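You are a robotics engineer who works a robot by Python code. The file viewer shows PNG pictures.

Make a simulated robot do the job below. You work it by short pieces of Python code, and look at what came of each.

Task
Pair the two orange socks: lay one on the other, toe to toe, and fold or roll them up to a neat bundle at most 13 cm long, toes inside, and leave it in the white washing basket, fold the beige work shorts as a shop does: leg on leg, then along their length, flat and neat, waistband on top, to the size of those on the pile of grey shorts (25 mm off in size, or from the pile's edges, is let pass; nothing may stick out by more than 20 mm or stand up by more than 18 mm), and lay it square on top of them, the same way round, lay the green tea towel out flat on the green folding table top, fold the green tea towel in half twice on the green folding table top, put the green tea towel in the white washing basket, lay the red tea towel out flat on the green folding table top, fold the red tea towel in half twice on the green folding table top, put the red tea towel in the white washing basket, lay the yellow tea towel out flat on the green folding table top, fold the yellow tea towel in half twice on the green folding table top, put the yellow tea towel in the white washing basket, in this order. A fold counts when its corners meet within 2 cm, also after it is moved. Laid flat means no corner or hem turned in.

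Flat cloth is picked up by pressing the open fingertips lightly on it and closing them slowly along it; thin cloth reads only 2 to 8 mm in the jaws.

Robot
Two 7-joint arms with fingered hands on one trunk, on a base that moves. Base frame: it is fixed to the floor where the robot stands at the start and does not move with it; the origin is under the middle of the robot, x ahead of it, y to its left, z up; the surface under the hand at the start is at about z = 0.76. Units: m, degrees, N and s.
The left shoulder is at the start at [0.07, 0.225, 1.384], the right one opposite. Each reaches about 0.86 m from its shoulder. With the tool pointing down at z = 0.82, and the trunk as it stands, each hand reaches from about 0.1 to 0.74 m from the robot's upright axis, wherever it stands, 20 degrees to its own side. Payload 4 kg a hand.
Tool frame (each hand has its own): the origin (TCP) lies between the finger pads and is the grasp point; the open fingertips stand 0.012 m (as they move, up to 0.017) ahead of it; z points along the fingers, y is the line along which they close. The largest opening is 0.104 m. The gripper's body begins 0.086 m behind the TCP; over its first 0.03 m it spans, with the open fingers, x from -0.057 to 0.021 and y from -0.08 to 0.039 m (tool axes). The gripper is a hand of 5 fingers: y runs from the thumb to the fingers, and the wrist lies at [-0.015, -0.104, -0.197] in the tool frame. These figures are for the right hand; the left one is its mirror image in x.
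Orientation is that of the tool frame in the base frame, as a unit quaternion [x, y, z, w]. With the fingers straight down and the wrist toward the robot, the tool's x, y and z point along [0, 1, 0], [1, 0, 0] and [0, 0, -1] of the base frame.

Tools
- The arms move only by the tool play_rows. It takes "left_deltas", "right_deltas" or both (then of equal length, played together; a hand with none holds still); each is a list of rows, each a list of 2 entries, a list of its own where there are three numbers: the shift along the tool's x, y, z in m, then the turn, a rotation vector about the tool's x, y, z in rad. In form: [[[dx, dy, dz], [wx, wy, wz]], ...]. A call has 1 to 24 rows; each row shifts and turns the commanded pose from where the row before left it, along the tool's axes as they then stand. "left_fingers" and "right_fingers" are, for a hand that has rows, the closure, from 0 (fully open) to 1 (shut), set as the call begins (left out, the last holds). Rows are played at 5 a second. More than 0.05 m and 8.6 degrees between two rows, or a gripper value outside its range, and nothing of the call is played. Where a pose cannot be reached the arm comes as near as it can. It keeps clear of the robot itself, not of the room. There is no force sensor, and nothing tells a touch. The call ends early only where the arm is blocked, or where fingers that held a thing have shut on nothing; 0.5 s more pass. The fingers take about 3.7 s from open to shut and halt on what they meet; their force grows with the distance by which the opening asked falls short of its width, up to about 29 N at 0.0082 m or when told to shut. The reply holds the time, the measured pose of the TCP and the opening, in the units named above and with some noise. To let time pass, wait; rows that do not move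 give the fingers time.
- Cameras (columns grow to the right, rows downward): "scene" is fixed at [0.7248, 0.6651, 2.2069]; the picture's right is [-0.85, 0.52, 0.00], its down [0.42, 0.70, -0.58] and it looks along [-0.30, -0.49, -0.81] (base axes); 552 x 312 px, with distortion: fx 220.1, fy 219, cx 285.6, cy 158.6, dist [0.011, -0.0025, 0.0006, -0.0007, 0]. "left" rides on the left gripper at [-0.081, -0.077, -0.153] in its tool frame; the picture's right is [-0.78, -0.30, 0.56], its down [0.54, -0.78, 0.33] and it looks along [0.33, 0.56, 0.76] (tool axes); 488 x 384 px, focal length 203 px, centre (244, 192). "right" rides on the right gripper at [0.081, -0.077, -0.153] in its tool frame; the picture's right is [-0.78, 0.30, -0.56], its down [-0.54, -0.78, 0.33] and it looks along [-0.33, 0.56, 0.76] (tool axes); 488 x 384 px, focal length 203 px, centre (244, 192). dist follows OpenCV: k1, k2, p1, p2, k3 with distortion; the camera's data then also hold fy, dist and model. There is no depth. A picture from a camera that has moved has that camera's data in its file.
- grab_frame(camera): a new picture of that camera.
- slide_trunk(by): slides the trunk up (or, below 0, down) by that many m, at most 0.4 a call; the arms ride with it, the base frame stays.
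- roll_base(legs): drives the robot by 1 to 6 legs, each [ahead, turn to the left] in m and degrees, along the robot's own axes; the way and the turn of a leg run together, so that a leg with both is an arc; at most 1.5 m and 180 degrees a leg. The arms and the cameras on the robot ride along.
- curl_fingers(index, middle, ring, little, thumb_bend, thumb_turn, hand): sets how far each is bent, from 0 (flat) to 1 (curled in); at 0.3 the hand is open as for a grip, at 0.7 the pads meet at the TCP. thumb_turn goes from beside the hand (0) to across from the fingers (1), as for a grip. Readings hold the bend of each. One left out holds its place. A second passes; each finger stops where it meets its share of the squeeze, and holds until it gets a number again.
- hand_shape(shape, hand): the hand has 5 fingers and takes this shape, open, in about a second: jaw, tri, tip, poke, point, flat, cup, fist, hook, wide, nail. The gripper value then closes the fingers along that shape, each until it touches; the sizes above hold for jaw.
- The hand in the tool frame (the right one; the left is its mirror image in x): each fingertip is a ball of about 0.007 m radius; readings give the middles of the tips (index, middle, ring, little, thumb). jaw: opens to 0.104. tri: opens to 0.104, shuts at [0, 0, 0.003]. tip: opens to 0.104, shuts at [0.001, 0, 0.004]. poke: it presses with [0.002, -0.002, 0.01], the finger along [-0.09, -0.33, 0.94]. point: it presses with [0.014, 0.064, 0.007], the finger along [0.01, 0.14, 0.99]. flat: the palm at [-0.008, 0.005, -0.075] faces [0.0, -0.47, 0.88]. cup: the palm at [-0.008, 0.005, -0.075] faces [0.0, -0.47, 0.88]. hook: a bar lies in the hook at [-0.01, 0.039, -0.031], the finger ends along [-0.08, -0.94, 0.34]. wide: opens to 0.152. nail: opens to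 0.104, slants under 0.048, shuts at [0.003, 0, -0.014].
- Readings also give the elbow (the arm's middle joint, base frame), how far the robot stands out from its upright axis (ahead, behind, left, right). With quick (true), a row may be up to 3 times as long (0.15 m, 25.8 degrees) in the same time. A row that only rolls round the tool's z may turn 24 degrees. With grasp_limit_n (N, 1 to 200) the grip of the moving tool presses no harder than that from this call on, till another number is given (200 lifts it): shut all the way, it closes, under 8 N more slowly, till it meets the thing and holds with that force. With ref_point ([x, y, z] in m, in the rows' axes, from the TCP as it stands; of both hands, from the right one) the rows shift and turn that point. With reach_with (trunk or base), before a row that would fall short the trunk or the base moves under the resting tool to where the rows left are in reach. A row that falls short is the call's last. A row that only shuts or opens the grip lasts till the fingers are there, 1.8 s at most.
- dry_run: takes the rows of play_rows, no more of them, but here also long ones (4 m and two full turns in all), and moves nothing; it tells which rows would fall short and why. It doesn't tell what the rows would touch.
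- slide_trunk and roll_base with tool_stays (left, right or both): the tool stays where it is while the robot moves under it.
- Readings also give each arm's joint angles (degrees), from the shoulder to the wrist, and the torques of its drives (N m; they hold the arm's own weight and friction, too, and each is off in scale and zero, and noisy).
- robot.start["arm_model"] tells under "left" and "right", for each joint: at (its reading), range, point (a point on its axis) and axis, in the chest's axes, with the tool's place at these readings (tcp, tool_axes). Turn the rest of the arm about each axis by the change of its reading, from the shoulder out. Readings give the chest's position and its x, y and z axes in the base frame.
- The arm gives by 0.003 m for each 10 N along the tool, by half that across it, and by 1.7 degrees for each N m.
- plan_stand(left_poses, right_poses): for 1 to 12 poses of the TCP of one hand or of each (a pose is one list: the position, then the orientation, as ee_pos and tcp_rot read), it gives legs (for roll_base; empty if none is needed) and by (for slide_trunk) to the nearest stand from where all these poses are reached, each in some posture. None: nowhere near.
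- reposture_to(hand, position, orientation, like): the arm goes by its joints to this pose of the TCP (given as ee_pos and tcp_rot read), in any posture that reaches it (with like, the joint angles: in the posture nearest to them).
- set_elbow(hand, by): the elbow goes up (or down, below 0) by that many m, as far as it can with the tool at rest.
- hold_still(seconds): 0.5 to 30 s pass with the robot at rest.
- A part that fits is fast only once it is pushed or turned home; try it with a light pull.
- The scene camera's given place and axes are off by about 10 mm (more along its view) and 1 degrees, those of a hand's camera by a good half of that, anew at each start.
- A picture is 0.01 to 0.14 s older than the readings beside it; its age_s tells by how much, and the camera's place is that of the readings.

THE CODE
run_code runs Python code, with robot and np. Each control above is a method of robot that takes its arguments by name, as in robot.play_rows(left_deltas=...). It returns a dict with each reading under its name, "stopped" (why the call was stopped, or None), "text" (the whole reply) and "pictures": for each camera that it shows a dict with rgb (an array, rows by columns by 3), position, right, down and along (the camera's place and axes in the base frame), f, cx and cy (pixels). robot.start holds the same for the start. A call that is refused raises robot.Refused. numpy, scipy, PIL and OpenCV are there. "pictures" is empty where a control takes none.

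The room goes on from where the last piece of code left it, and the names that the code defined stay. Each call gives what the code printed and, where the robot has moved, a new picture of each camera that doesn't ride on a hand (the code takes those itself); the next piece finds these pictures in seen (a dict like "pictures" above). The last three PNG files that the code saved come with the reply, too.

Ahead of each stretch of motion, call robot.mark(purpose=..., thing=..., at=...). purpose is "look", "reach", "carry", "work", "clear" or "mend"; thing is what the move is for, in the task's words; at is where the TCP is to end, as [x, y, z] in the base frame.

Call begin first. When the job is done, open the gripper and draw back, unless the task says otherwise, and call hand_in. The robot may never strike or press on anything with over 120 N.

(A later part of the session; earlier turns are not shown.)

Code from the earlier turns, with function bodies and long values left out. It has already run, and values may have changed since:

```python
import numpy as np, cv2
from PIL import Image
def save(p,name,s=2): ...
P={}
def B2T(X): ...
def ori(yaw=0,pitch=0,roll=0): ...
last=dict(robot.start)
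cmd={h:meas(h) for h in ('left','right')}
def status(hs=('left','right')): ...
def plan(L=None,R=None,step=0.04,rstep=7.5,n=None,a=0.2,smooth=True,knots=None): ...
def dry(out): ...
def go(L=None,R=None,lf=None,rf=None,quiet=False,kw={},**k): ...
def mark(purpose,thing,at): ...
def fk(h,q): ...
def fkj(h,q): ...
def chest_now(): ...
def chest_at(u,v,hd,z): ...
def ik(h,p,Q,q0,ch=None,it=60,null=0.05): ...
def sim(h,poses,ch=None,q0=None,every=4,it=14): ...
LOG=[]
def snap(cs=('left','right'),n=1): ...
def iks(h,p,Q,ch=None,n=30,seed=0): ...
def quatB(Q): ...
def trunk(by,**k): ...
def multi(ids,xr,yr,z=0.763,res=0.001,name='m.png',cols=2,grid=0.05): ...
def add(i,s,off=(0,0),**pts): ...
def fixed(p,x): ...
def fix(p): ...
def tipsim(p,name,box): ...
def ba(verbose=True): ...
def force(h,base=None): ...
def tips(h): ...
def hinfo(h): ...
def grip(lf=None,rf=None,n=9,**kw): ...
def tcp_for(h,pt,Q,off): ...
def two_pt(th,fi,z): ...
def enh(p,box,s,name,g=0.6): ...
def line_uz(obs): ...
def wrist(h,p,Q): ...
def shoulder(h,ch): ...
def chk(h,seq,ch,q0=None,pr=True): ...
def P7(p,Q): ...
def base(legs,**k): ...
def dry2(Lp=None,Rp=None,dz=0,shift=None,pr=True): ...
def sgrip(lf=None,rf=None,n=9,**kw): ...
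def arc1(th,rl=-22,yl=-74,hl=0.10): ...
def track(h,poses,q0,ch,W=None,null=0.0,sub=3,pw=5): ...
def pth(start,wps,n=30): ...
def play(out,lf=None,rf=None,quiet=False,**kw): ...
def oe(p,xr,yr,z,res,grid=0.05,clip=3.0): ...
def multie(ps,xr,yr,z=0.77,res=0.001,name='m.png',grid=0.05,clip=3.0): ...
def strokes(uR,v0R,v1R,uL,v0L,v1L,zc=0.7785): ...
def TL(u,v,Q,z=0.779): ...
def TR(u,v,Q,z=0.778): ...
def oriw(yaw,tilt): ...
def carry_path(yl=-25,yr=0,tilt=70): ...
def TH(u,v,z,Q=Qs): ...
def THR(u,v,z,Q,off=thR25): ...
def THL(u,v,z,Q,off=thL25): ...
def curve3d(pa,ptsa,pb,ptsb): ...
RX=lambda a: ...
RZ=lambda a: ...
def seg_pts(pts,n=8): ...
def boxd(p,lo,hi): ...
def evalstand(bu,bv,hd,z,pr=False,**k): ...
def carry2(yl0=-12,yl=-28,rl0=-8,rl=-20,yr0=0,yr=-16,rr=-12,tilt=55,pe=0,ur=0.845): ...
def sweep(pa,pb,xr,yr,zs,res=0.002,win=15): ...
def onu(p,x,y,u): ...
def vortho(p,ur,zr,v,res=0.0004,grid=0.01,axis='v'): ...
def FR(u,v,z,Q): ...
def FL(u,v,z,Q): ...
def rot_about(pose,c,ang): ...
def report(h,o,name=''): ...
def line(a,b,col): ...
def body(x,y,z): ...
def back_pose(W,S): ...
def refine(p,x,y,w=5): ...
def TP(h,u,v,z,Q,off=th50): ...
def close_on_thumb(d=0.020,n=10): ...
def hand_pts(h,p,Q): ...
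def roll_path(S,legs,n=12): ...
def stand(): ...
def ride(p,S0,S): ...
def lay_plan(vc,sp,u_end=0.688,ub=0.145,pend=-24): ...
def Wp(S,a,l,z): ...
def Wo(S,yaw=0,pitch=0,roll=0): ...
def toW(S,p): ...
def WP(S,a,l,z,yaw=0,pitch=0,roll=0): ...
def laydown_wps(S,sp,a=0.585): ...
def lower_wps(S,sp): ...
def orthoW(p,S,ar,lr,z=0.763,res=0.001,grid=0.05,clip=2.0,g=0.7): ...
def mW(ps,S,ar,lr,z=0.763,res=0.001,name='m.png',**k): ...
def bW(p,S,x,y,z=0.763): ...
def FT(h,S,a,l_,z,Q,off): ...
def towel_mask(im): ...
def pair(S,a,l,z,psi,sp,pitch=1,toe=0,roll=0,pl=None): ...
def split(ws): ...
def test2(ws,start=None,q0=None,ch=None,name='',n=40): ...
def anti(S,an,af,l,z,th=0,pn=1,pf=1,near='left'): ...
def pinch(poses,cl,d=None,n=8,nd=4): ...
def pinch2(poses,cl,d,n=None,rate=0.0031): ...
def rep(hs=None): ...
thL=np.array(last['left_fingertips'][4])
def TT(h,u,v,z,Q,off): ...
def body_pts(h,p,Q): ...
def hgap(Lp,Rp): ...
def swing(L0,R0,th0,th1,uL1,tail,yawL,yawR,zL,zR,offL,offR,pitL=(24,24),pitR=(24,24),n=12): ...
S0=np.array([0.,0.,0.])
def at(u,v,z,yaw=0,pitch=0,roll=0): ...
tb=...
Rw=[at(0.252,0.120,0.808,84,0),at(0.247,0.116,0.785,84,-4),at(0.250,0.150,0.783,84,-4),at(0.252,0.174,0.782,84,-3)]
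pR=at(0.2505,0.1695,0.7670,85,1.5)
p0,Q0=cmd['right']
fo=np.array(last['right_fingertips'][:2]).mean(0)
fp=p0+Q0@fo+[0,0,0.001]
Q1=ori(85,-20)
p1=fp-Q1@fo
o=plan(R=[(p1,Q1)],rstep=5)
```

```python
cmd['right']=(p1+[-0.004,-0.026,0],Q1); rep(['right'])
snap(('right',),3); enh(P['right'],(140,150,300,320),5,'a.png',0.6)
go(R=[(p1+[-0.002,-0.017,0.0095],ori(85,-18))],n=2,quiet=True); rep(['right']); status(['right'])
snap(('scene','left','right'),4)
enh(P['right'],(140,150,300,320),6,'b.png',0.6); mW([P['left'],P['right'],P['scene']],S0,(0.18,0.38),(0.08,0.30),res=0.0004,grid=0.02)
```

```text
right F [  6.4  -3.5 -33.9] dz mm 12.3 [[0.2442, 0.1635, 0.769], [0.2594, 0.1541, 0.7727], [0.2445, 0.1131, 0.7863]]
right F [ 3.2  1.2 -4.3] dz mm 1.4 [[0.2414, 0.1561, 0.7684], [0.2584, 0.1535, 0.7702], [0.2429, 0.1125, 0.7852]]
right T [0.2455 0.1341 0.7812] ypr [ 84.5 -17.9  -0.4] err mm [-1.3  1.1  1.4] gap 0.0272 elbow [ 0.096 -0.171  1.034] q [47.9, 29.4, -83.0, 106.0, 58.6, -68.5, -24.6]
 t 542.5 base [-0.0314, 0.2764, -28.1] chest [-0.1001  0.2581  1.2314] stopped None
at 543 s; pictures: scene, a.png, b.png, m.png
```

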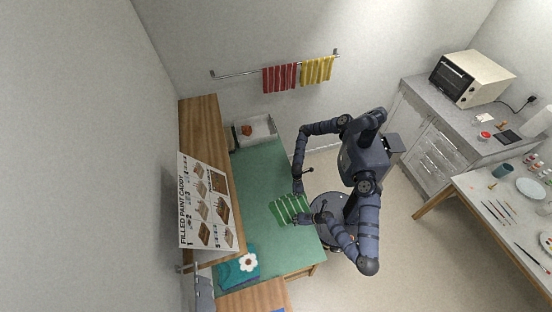

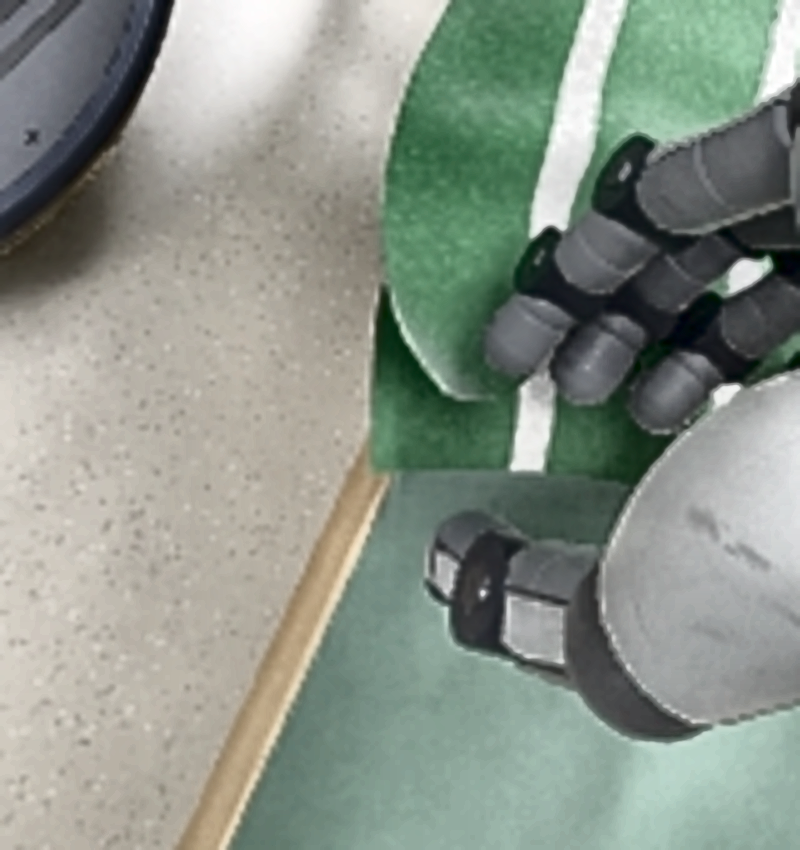

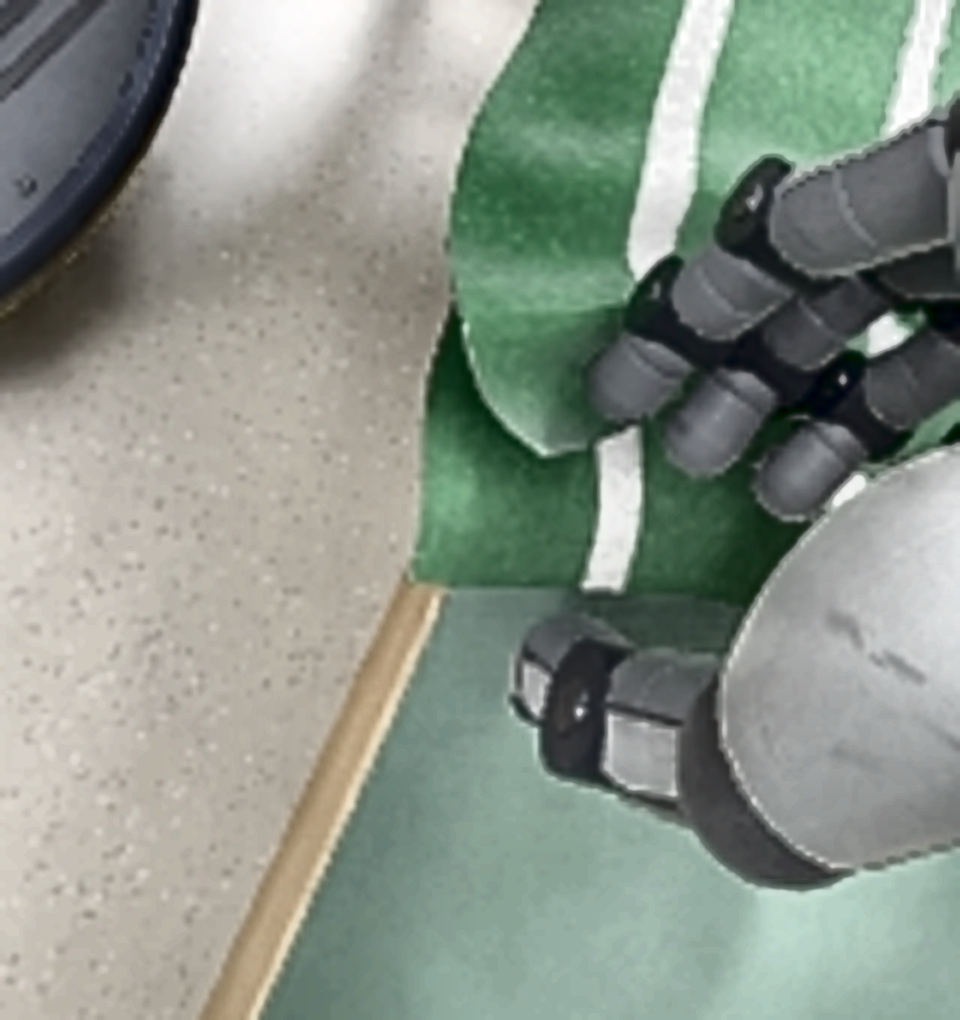

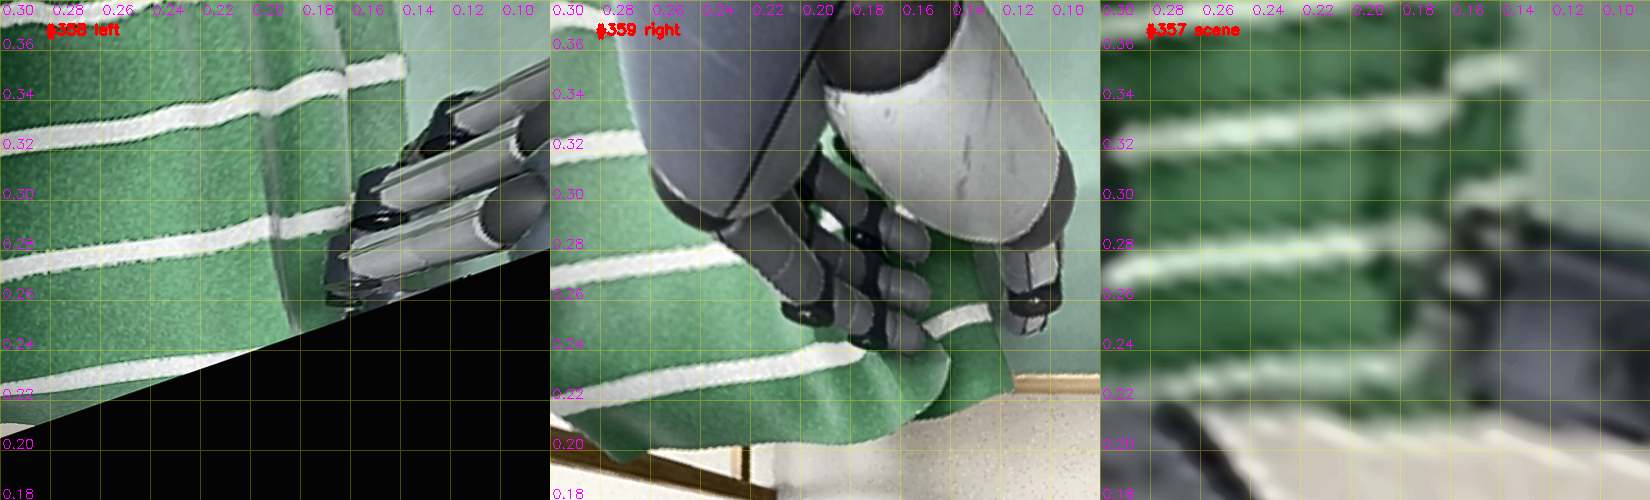

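```python
mark('mend','green tea towel',np.array([0.244,0.131,0.768]))
pR=at(0.2445,0.1405,0.7725,84,-8)
o=plan(R=[pR],n=4); play(o,rf=0.81,quiet=True); rep(['right']); print(last['right_finger_gap'])
snap(('right',),3); enh(P['right'],(140,150,300,320),5,'a.png',0.6); mW([P['right']],S0,(0.18,0.32),(0.08,0.22),res=0.0003,grid=0.01)
```

```text
right F [ 1.   0.9 -4.3] dz mm 1.9 [[0.2397, 0.1561, 0.7688], [0.2564, 0.1557, 0.768], [0.2421, 0.1229, 0.7742]]
0.0196
at 544 s; pictures: scene, a.png, m.png
```

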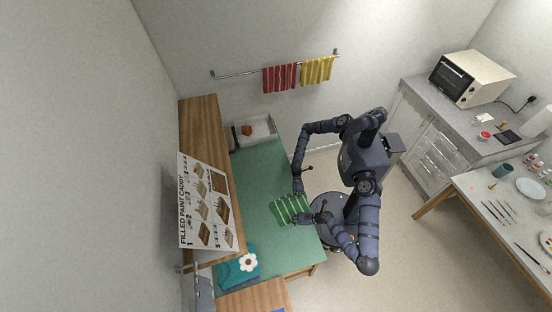

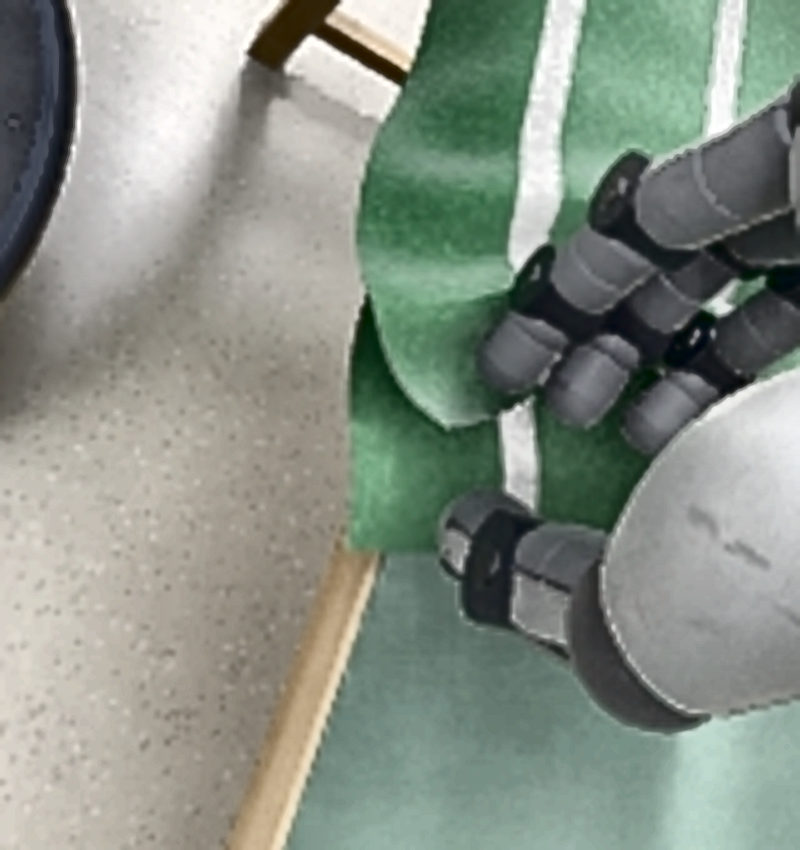

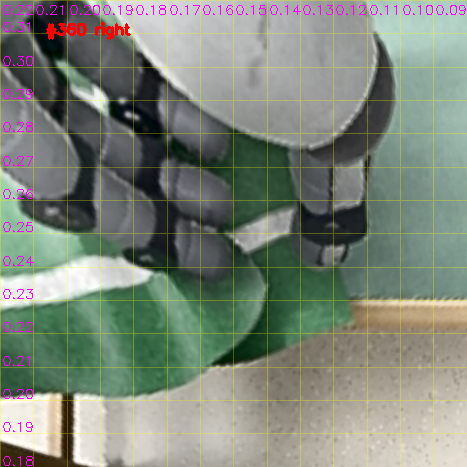

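```python
pR=at(0.2450,0.1415,0.7682,84,3.5)
go(R=[pR],n=3,quiet=True); rep(['right'])
pinch2({'right':pR},{'right':1.0},{'right':-0.011},n=7); rep(['right']); print(last['right_finger_gap'])
snap(('scene','left','right'),4)
save(P['left'],'a.png'); enh(P['right'],(120,110,300,320),5,'b.png',0.6); mW([P['left'],P['right'],P['scene']],S0,(0.16,0.40),(0.08,0.36),res=0.0005,grid=0.02)
```

```text
right F [ 1.7  1.7 -9.5] dz mm 4.6 [[0.2409, 0.1634, 0.7693], [0.2572, 0.1571, 0.7696], [0.2417, 0.1228, 0.7686]]
right F [  2.    1.  -10.1] dz mm 3.5 [[0.237, 0.1307, 0.7682], [0.2519, 0.1302, 0.7671], [0.2444, 0.1263, 0.7705]]
0.0
at 547 s; pictures: scene, a.png, b.png, m.png
```

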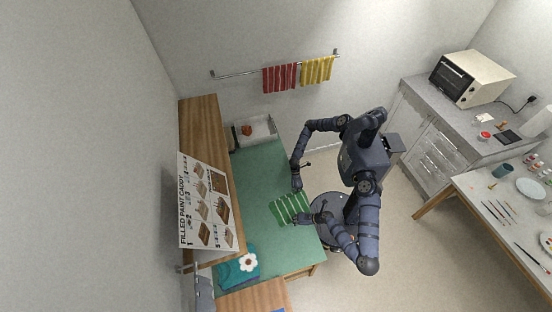

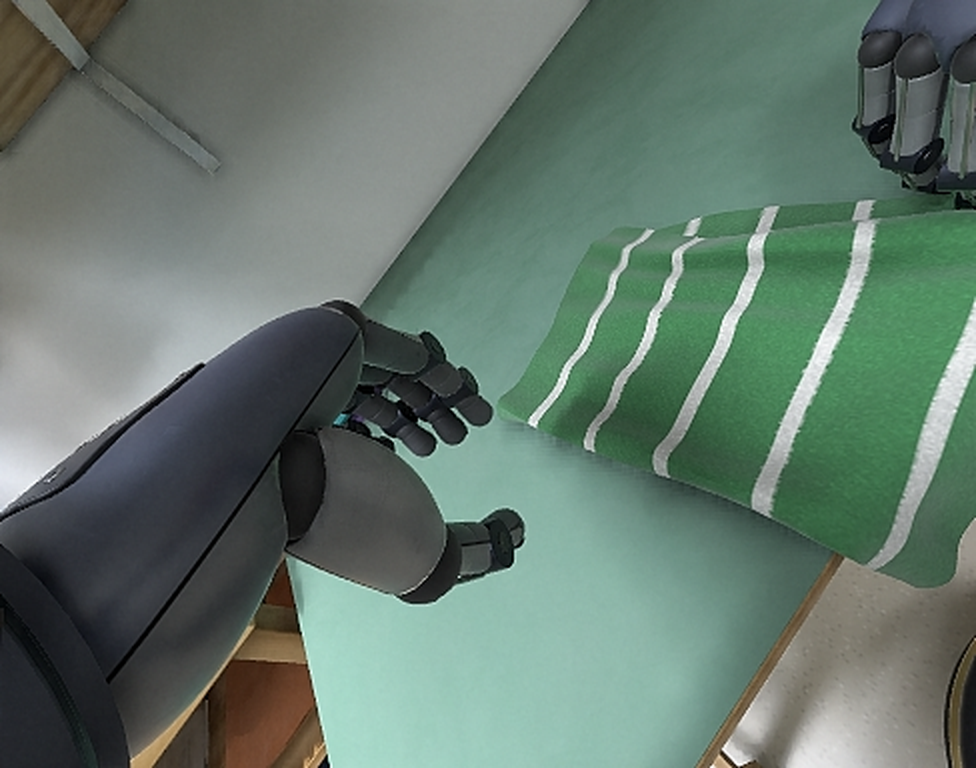

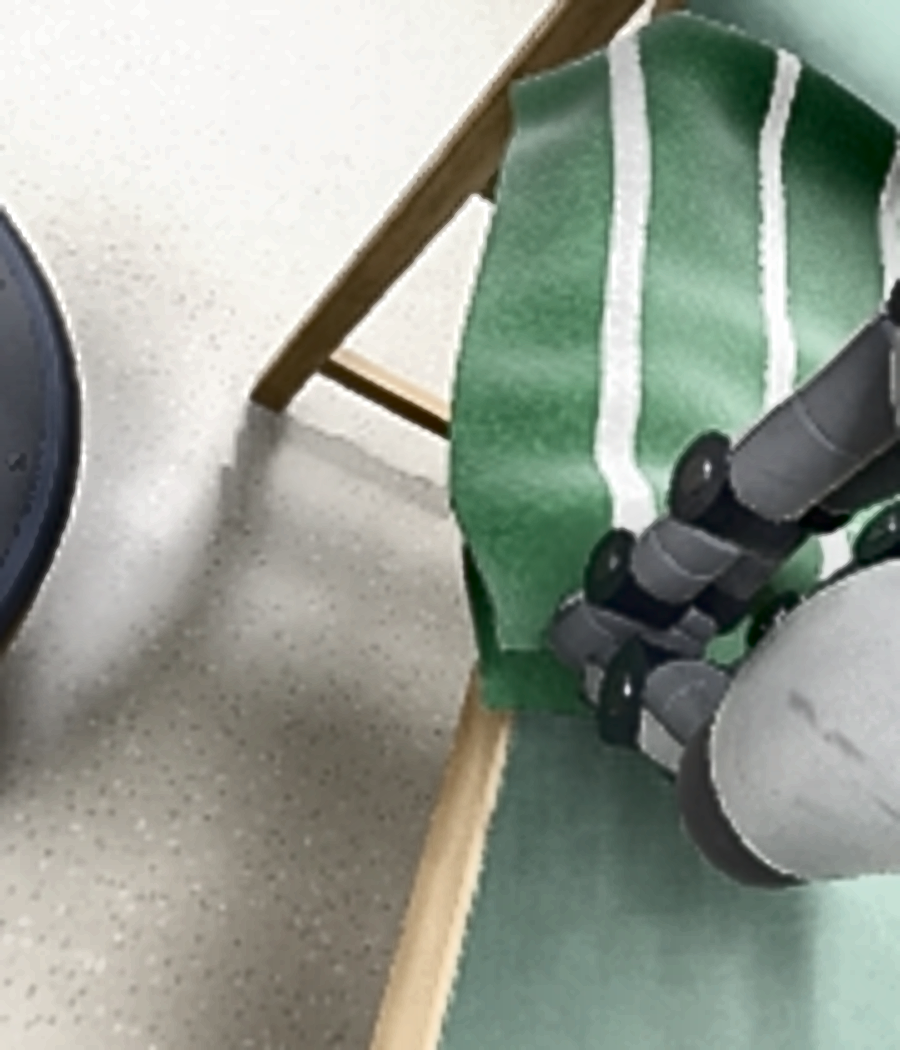

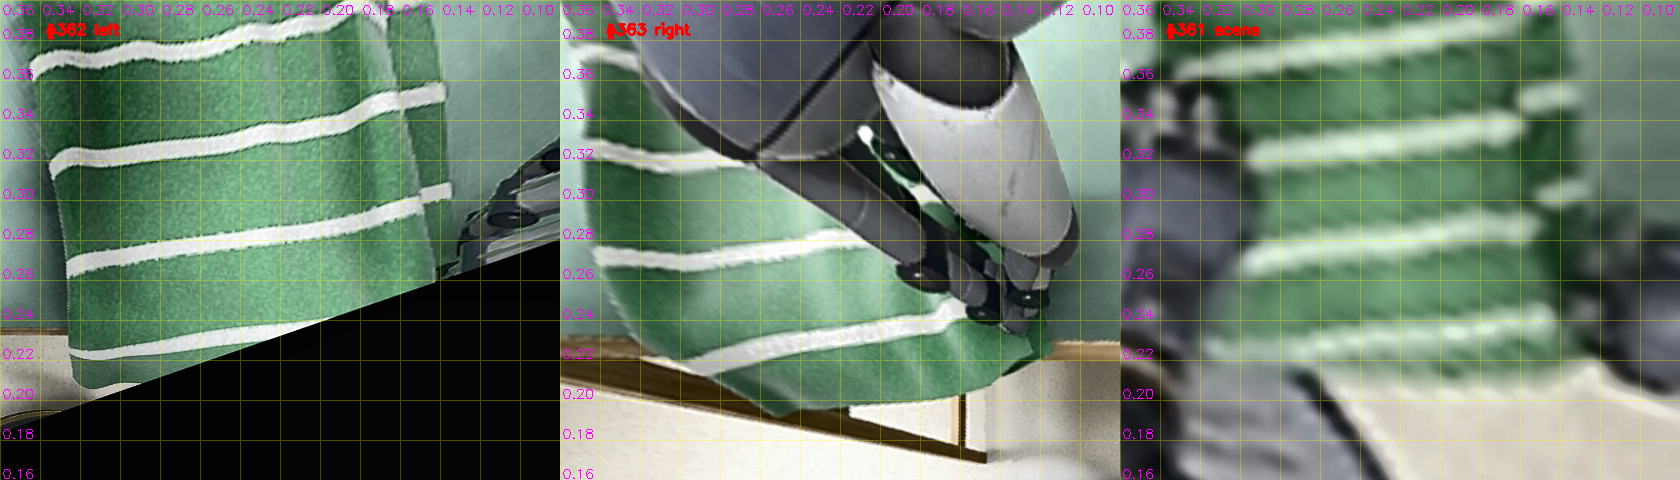

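```python
Qs=ori(-14,24)
Lw=[at(0.31,0.31,0.84,-20,20),TT('left',0.268,0.228,0.785,Qs,thL),TT('left',0.267,0.226,0.7605,Qs,thL)]
Ls=[TT('left',0.255,0.335,0.7605,Qs,thL)]
o=plan(L=Lw,step=0.02,rstep=5); print(hgap(o['left'],[cmd['right']]*len(o['left'])))
report('left',track('left',pth(cmd['left'],Lw+Ls,40),last['left_joint angles'],chest_now()))
if dry2(o['left']+Ls,None) and hgap(o['left'],[cmd['right']]*len(o['left']))>0.02:
    mark('work','green tea towel',Ls[-1][0]); play(o,quiet=True); rep()
    go(L=Ls,step=0.016,quiet=True); rep()
    snap(('scene','left','right'),4)
    save(P['left'],'a.png'); enh(P['right'],(120,60,300,320),4,'b.png',0.6); mW([P['left'],P['right'],P['scene']],S0,(0.16,0.52),(0.08,0.38),res=0.0006,grid=0.02)
```

```text
0.015284195402281967
    l err 0.000 mg 7(j4) q_end [34, 49, -107, 124, -40, -85, 109] elb [0.2  0.66 1.04] wr [0.11 0.39 0.92] | tow 0.876 shelf 0.433 bask 0.678 zmin 0.92
   every row is in reach
at 547 s; pictures: scene
```

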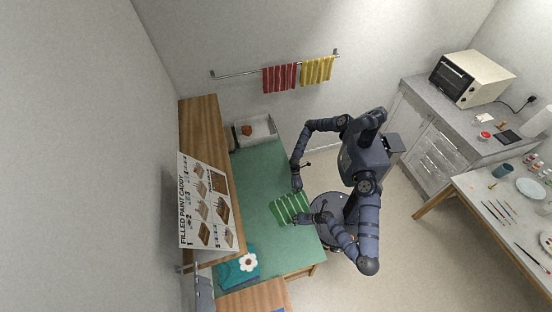

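```python
Qs=ori(-8,24)
Lw=[at(0.31,0.31,0.84,-18,20),TT('left',0.267,0.235,0.785,Qs,thL),TT('left',0.266,0.233,0.7605,Qs,thL)]
Ls=[TT('left',0.255,0.332,0.7605,ori(-14,24),thL)]
o=plan(L=Lw,step=0.02,rstep=5); g=hgap(o['left'],[cmd['right']]*len(o['left'])); print(g)
if dry2(o['left']+Ls,None) and g>0.02:
    mark('work','green tea towel',Ls[-1][0]); play(o,quiet=True); rep()
    go(L=Ls,step=0.016,quiet=True); rep()
    snap(('scene','left','right'),4)
    save(P['left'],'a.png'); enh(P['right'],(120,60,300,320),4,'b.png',0.6); mW([P['left'],P['right'],P['scene']],S0,(0.16,0.52),(0.08,0.38),res=0.0006,grid=0.02)
```

```text
0.027394493818364417
   every row is in reach
left F [ 0.5 -7.5 -3.3] dz mm 1.2 [[0.3124, 0.2178, 0.7895], [0.3144, 0.2356, 0.7895], [0.2647, 0.233, 0.77]]
right F [ 0.2 -0.4 -7.5] dz mm 3.5 [[0.2363, 0.1324, 0.7685], [0.2541, 0.1298, 0.7684], [0.2448, 0.1274, 0.7705]]
left F [-3.   7.6 -3.9] dz mm 2.6 [[0.3, 0.3084, 0.7912], [0.3045, 0.3265, 0.7906], [0.2537, 0.3286, 0.7704]]
right F [  1.5  -1.2 -10.7] dz mm 3.8 [[0.2365, 0.1331, 0.7688], [0.2543, 0.1305, 0.7687], [0.2448, 0.1295, 0.7708]]
at 553 s; pictures: scene, a.png, b.png, m.png
```

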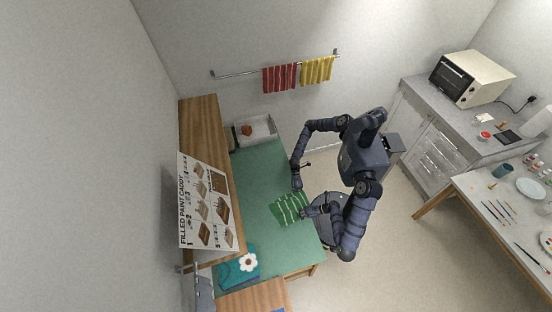

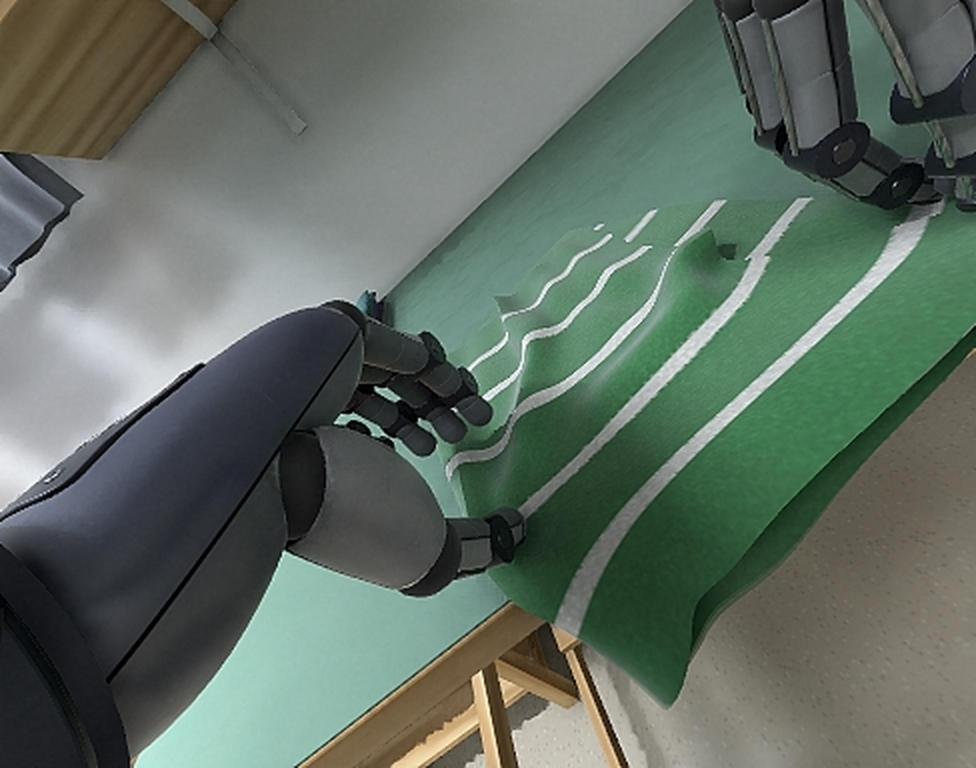

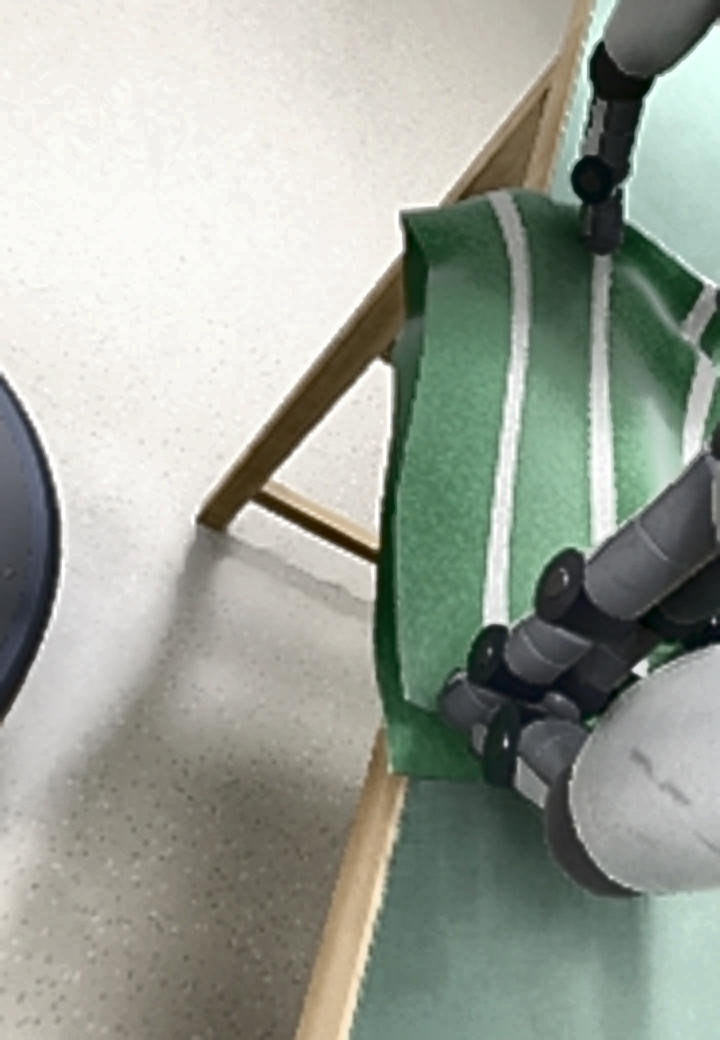

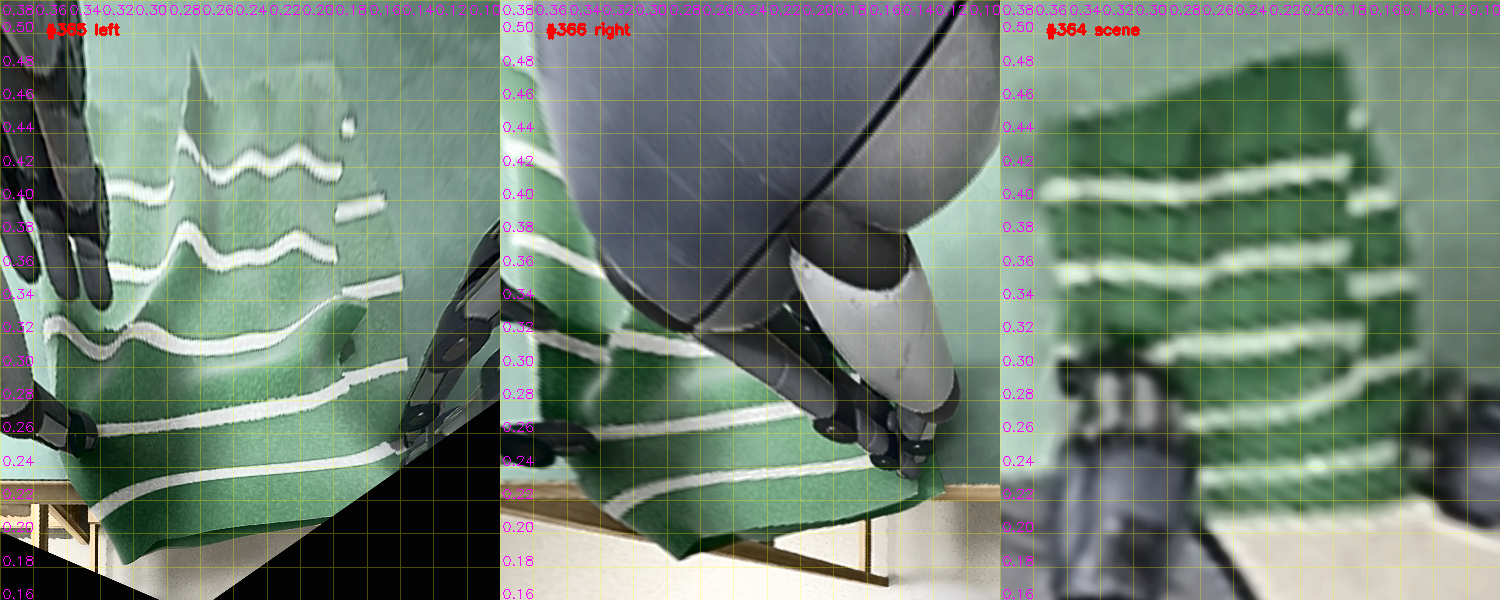

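```python
mark('mend','green tea towel',np.array([0.33,0.27,0.85]))
Lw=[(cmd['left'][0]+[0,0,0.035],cmd['left'][1]),at(0.335,0.285,0.85,-35,14)]
o=plan(L=Lw,step=0.02,rstep=5); g=hgap(o['left'],[cmd['right']]*len(o['left'])); print(g)
if dry2(o['left'],None) and g>0.02:
    play(o,quiet=True)
    snap(('scene','left','right'),4)
    save(P['left'],'a.png'); enh(P['right'],(120,60,300,320),4,'b.png',0.6); mW([P['left'],P['right'],P['scene']],S0,(0.16,0.52),(0.08,0.38),res=0.0006,grid=0.02)
```

```text
0.08659854511596439
   every row is in reach
at 556 s; pictures: scene, a.png, b.png, m.png
```

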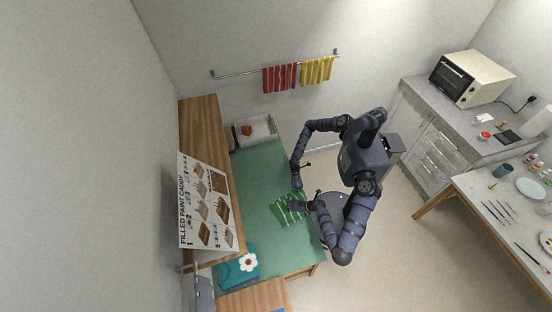

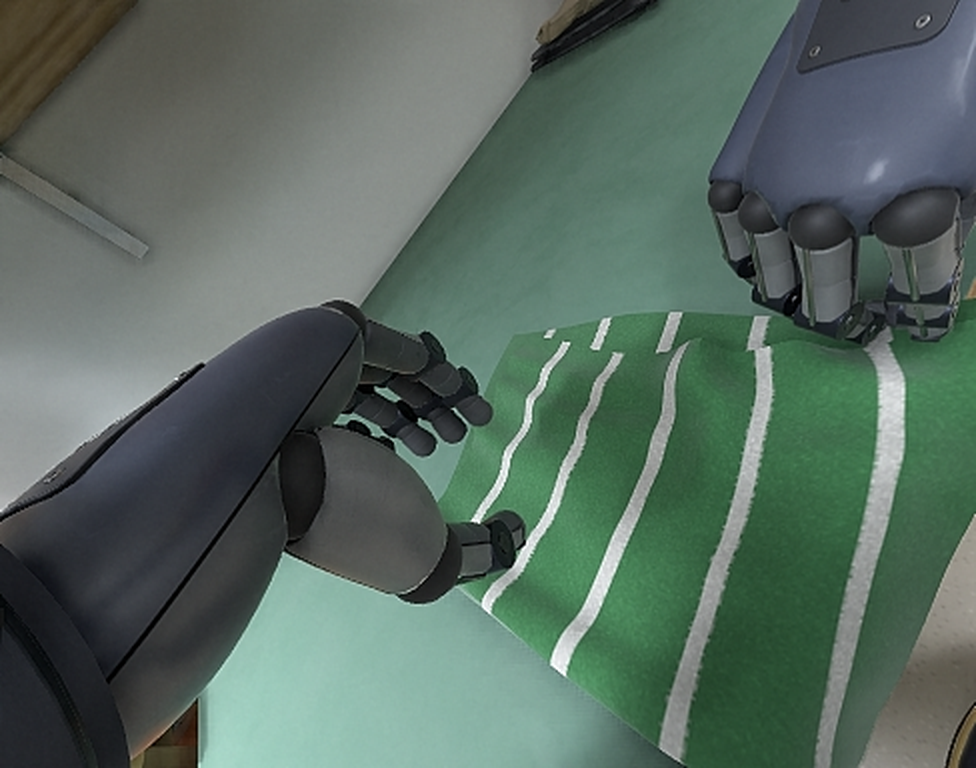

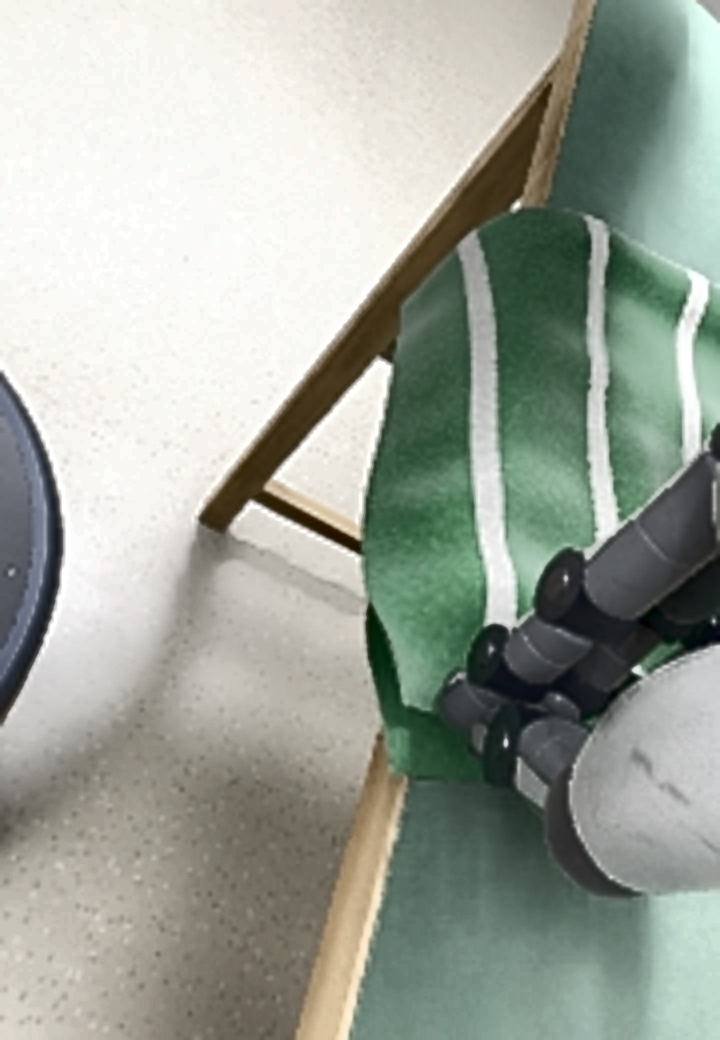

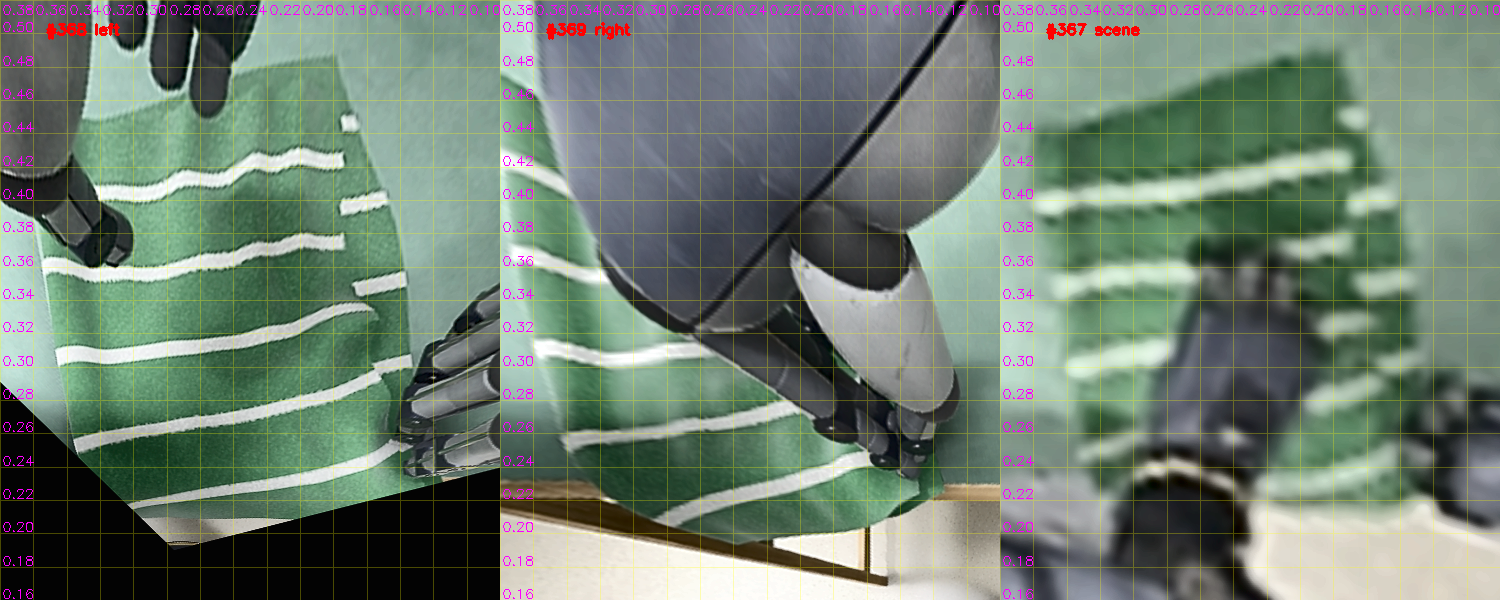

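```python
snap(('scene',),8)
Image.fromarray(np.hstack([orthoW(P['scene'],S0,(0.2,0.62),(-0.70,-0.33),z,0.0006,0.02,clip=0,g=1.0) for z in (0.766,0.845)])).save('m.png')
cands=[(p['id'],p['cam'],B2T(p['position']).round(2).tolist()) for p in LOG if p['cam']!='scene' and np.linalg.norm(B2T(p['position'])[:2]-[0.38,-0.48])<0.22]; print(cands)
```

```text
[(78, 'right', [0.47, -0.38, 1.04]), (79, 'right', [0.45, -0.45, 0.94]), (80, 'right', [0.44, -0.34, 1.08]), (110, 'right', [0.43, -0.31, 0.98]), (173, 'left', [0.56, -0.37, 1.04]), (184, 'right', [0.58, -0.41, 1.01]), (186, 'right', [0.58, -0.41, 1.01]), (190, 'right', [0.58, -0.41, 1.01]), (193, 'right', [0.58, -0.41, 1.01]), (195, 'right', [0.58, -0.41, 1.01]), (196, 'left', [0.44, -0.31, 0.98]), (198, 'left', [0.45, -0.5, 0.98]), (199, 'right', [0.41, -0.45, 0.96]), (200, 'left', [0.45, -0.53, 1.02]), (201, 'right', [0.41, -0.48, 1.0]), (202, 'left', [0.45, -0.54, 1.0]), (203, 'right', [0.41, -0.49, 0.98]), (204, 'left', [0.4, -0.37, 1.21]), (205, 'right', [0.34, -0.31, 1.21])]
at 559 s; pictures: m.png
```

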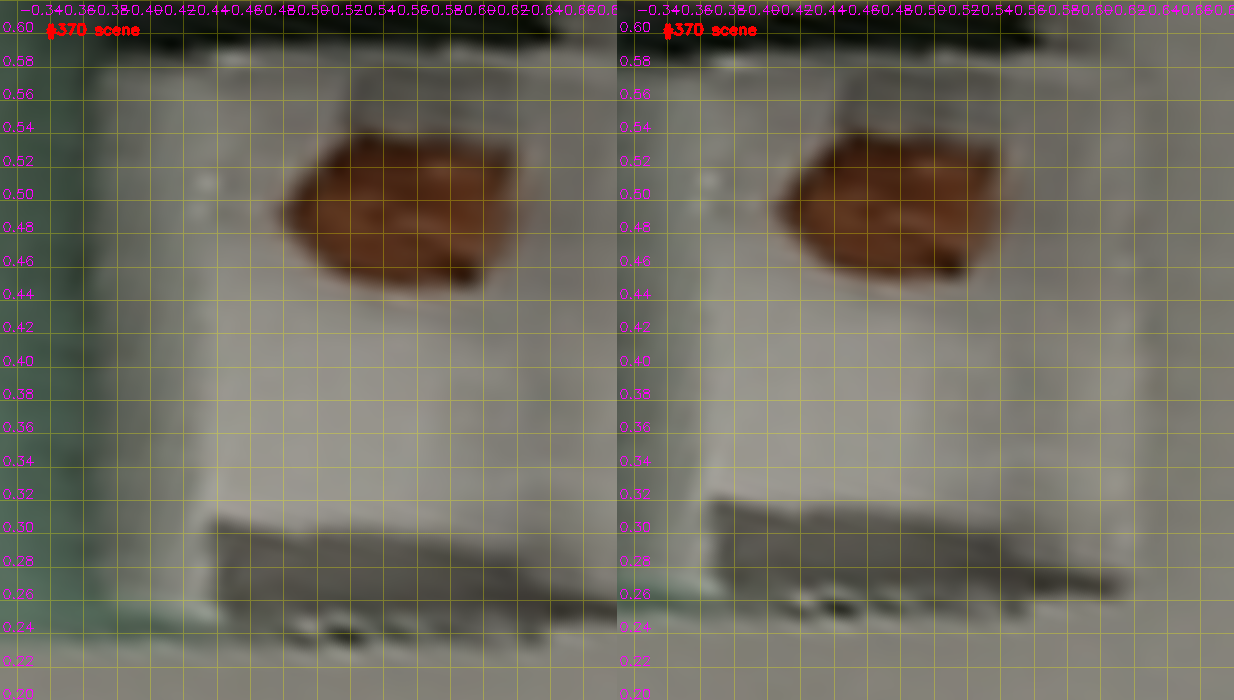

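```python
for i in (80,110): save(LOG[i],'a.png' if i==80 else 'b.png')
Image.fromarray(np.hstack([orthoW(LOG[i],S0,(0.2,0.62),(-0.70,-0.33),z,0.0008,0.02,clip=2,g=1.0) for i,z in ((80,0.766),(80,0.845),(110,0.766),(110,0.845))])).save('m.png')
```

```text
at 559 s; pictures: a.png, b.png, m.png
```

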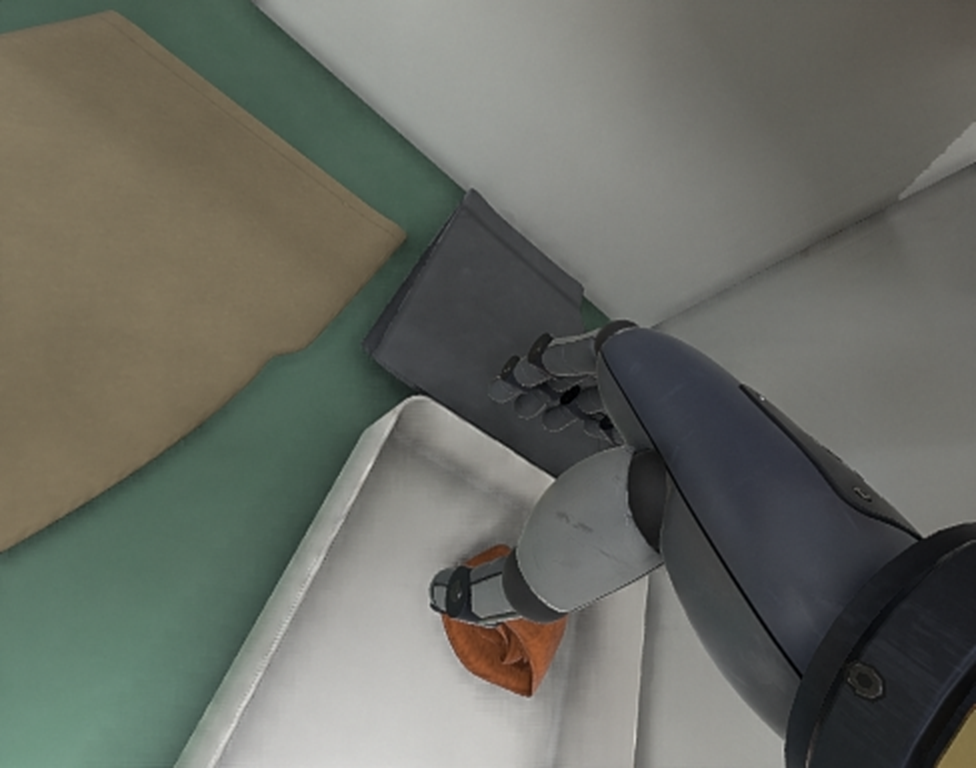

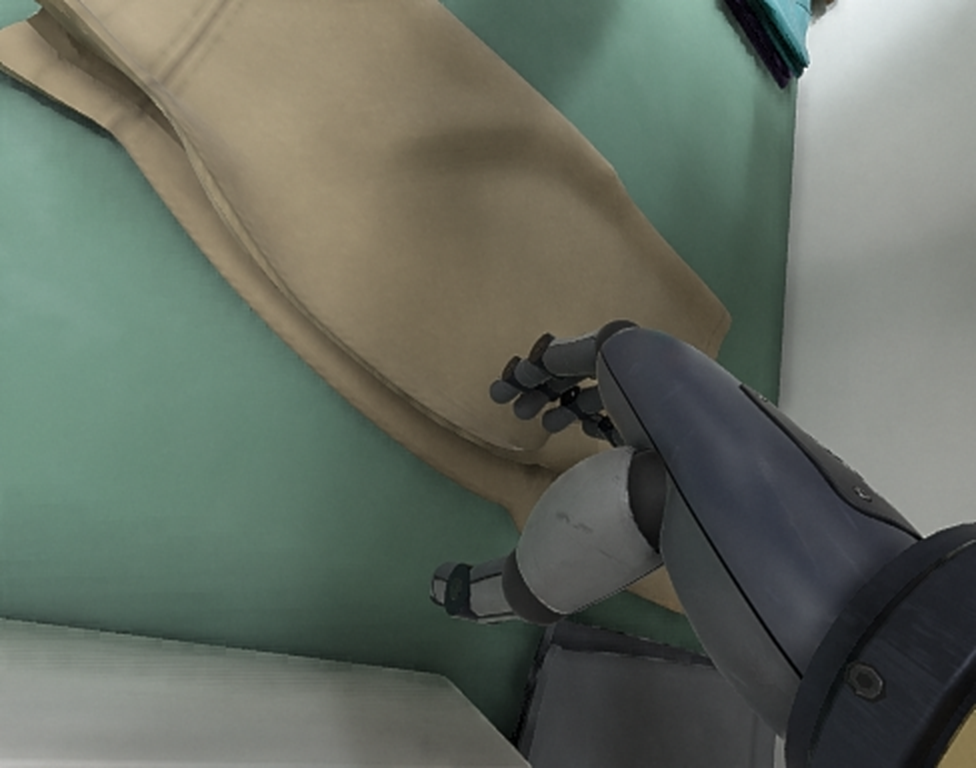

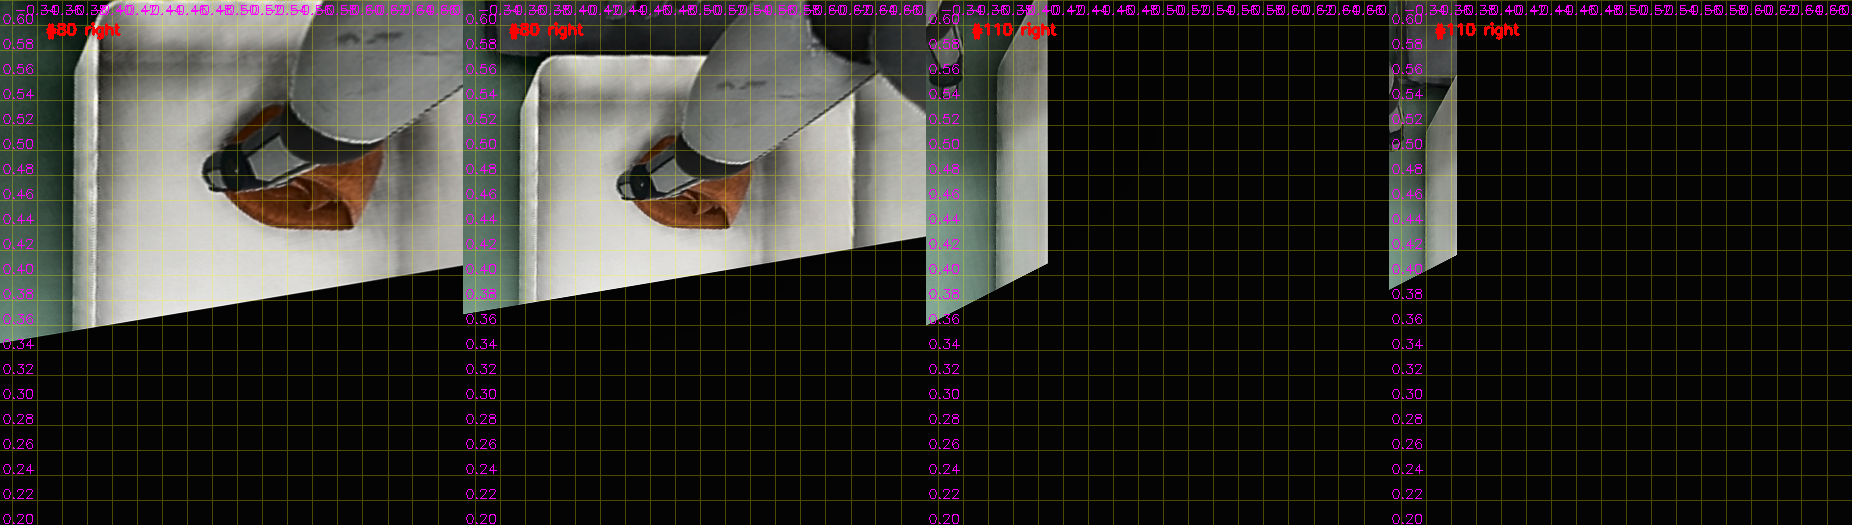

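```python
Qs=ori(-25,22)
Lw=[TT('left',0.39,0.335,0.815,Qs,thL),TT('left',0.415,0.341,0.79,Qs,thL),TT('left',0.415,0.341,0.7602,Qs,thL)]
Ls=[TT('left',0.461,0.330,0.7602,Qs,thL)]
o=plan(L=Lw,step=0.02,rstep=5)
if dry2(o['left']+Ls,None):
    mark('mend','green tea towel',Ls[-1][0]); play(o,quiet=True); rep(['left'])
    go(L=Ls,step=0.011,quiet=True); rep()
    snap(('scene','left','right'),4)
    save(P['left'],'a.png'); enh(P['right'],(120,60,300,320),4,'b.png',0.6); mW([P['left'],P['right'],P['scene']],S0,(0.16,0.54),(0.08,0.38),res=0.0006,grid=0.02)
```

```text
every row is in reach
left F [ 6.6 -2.5 -5.9] dz mm 2.8 [[0.4562, 0.3117, 0.789], [0.4642, 0.3286, 0.7887], [0.4137, 0.3399, 0.7703]]
left F [13.4 -5.2 -7.9] dz mm 2.9 [[0.5011, 0.3, 0.7891], [0.5091, 0.3169, 0.7887], [0.4579, 0.3278, 0.7698]]
right F [-0.5 -2.1 -7. ] dz mm 3.8 [[0.2363, 0.1332, 0.7688], [0.2541, 0.1307, 0.7687], [0.2446, 0.1297, 0.7708]]
at 566 s; pictures: scene, a.png, b.png, m.png
```

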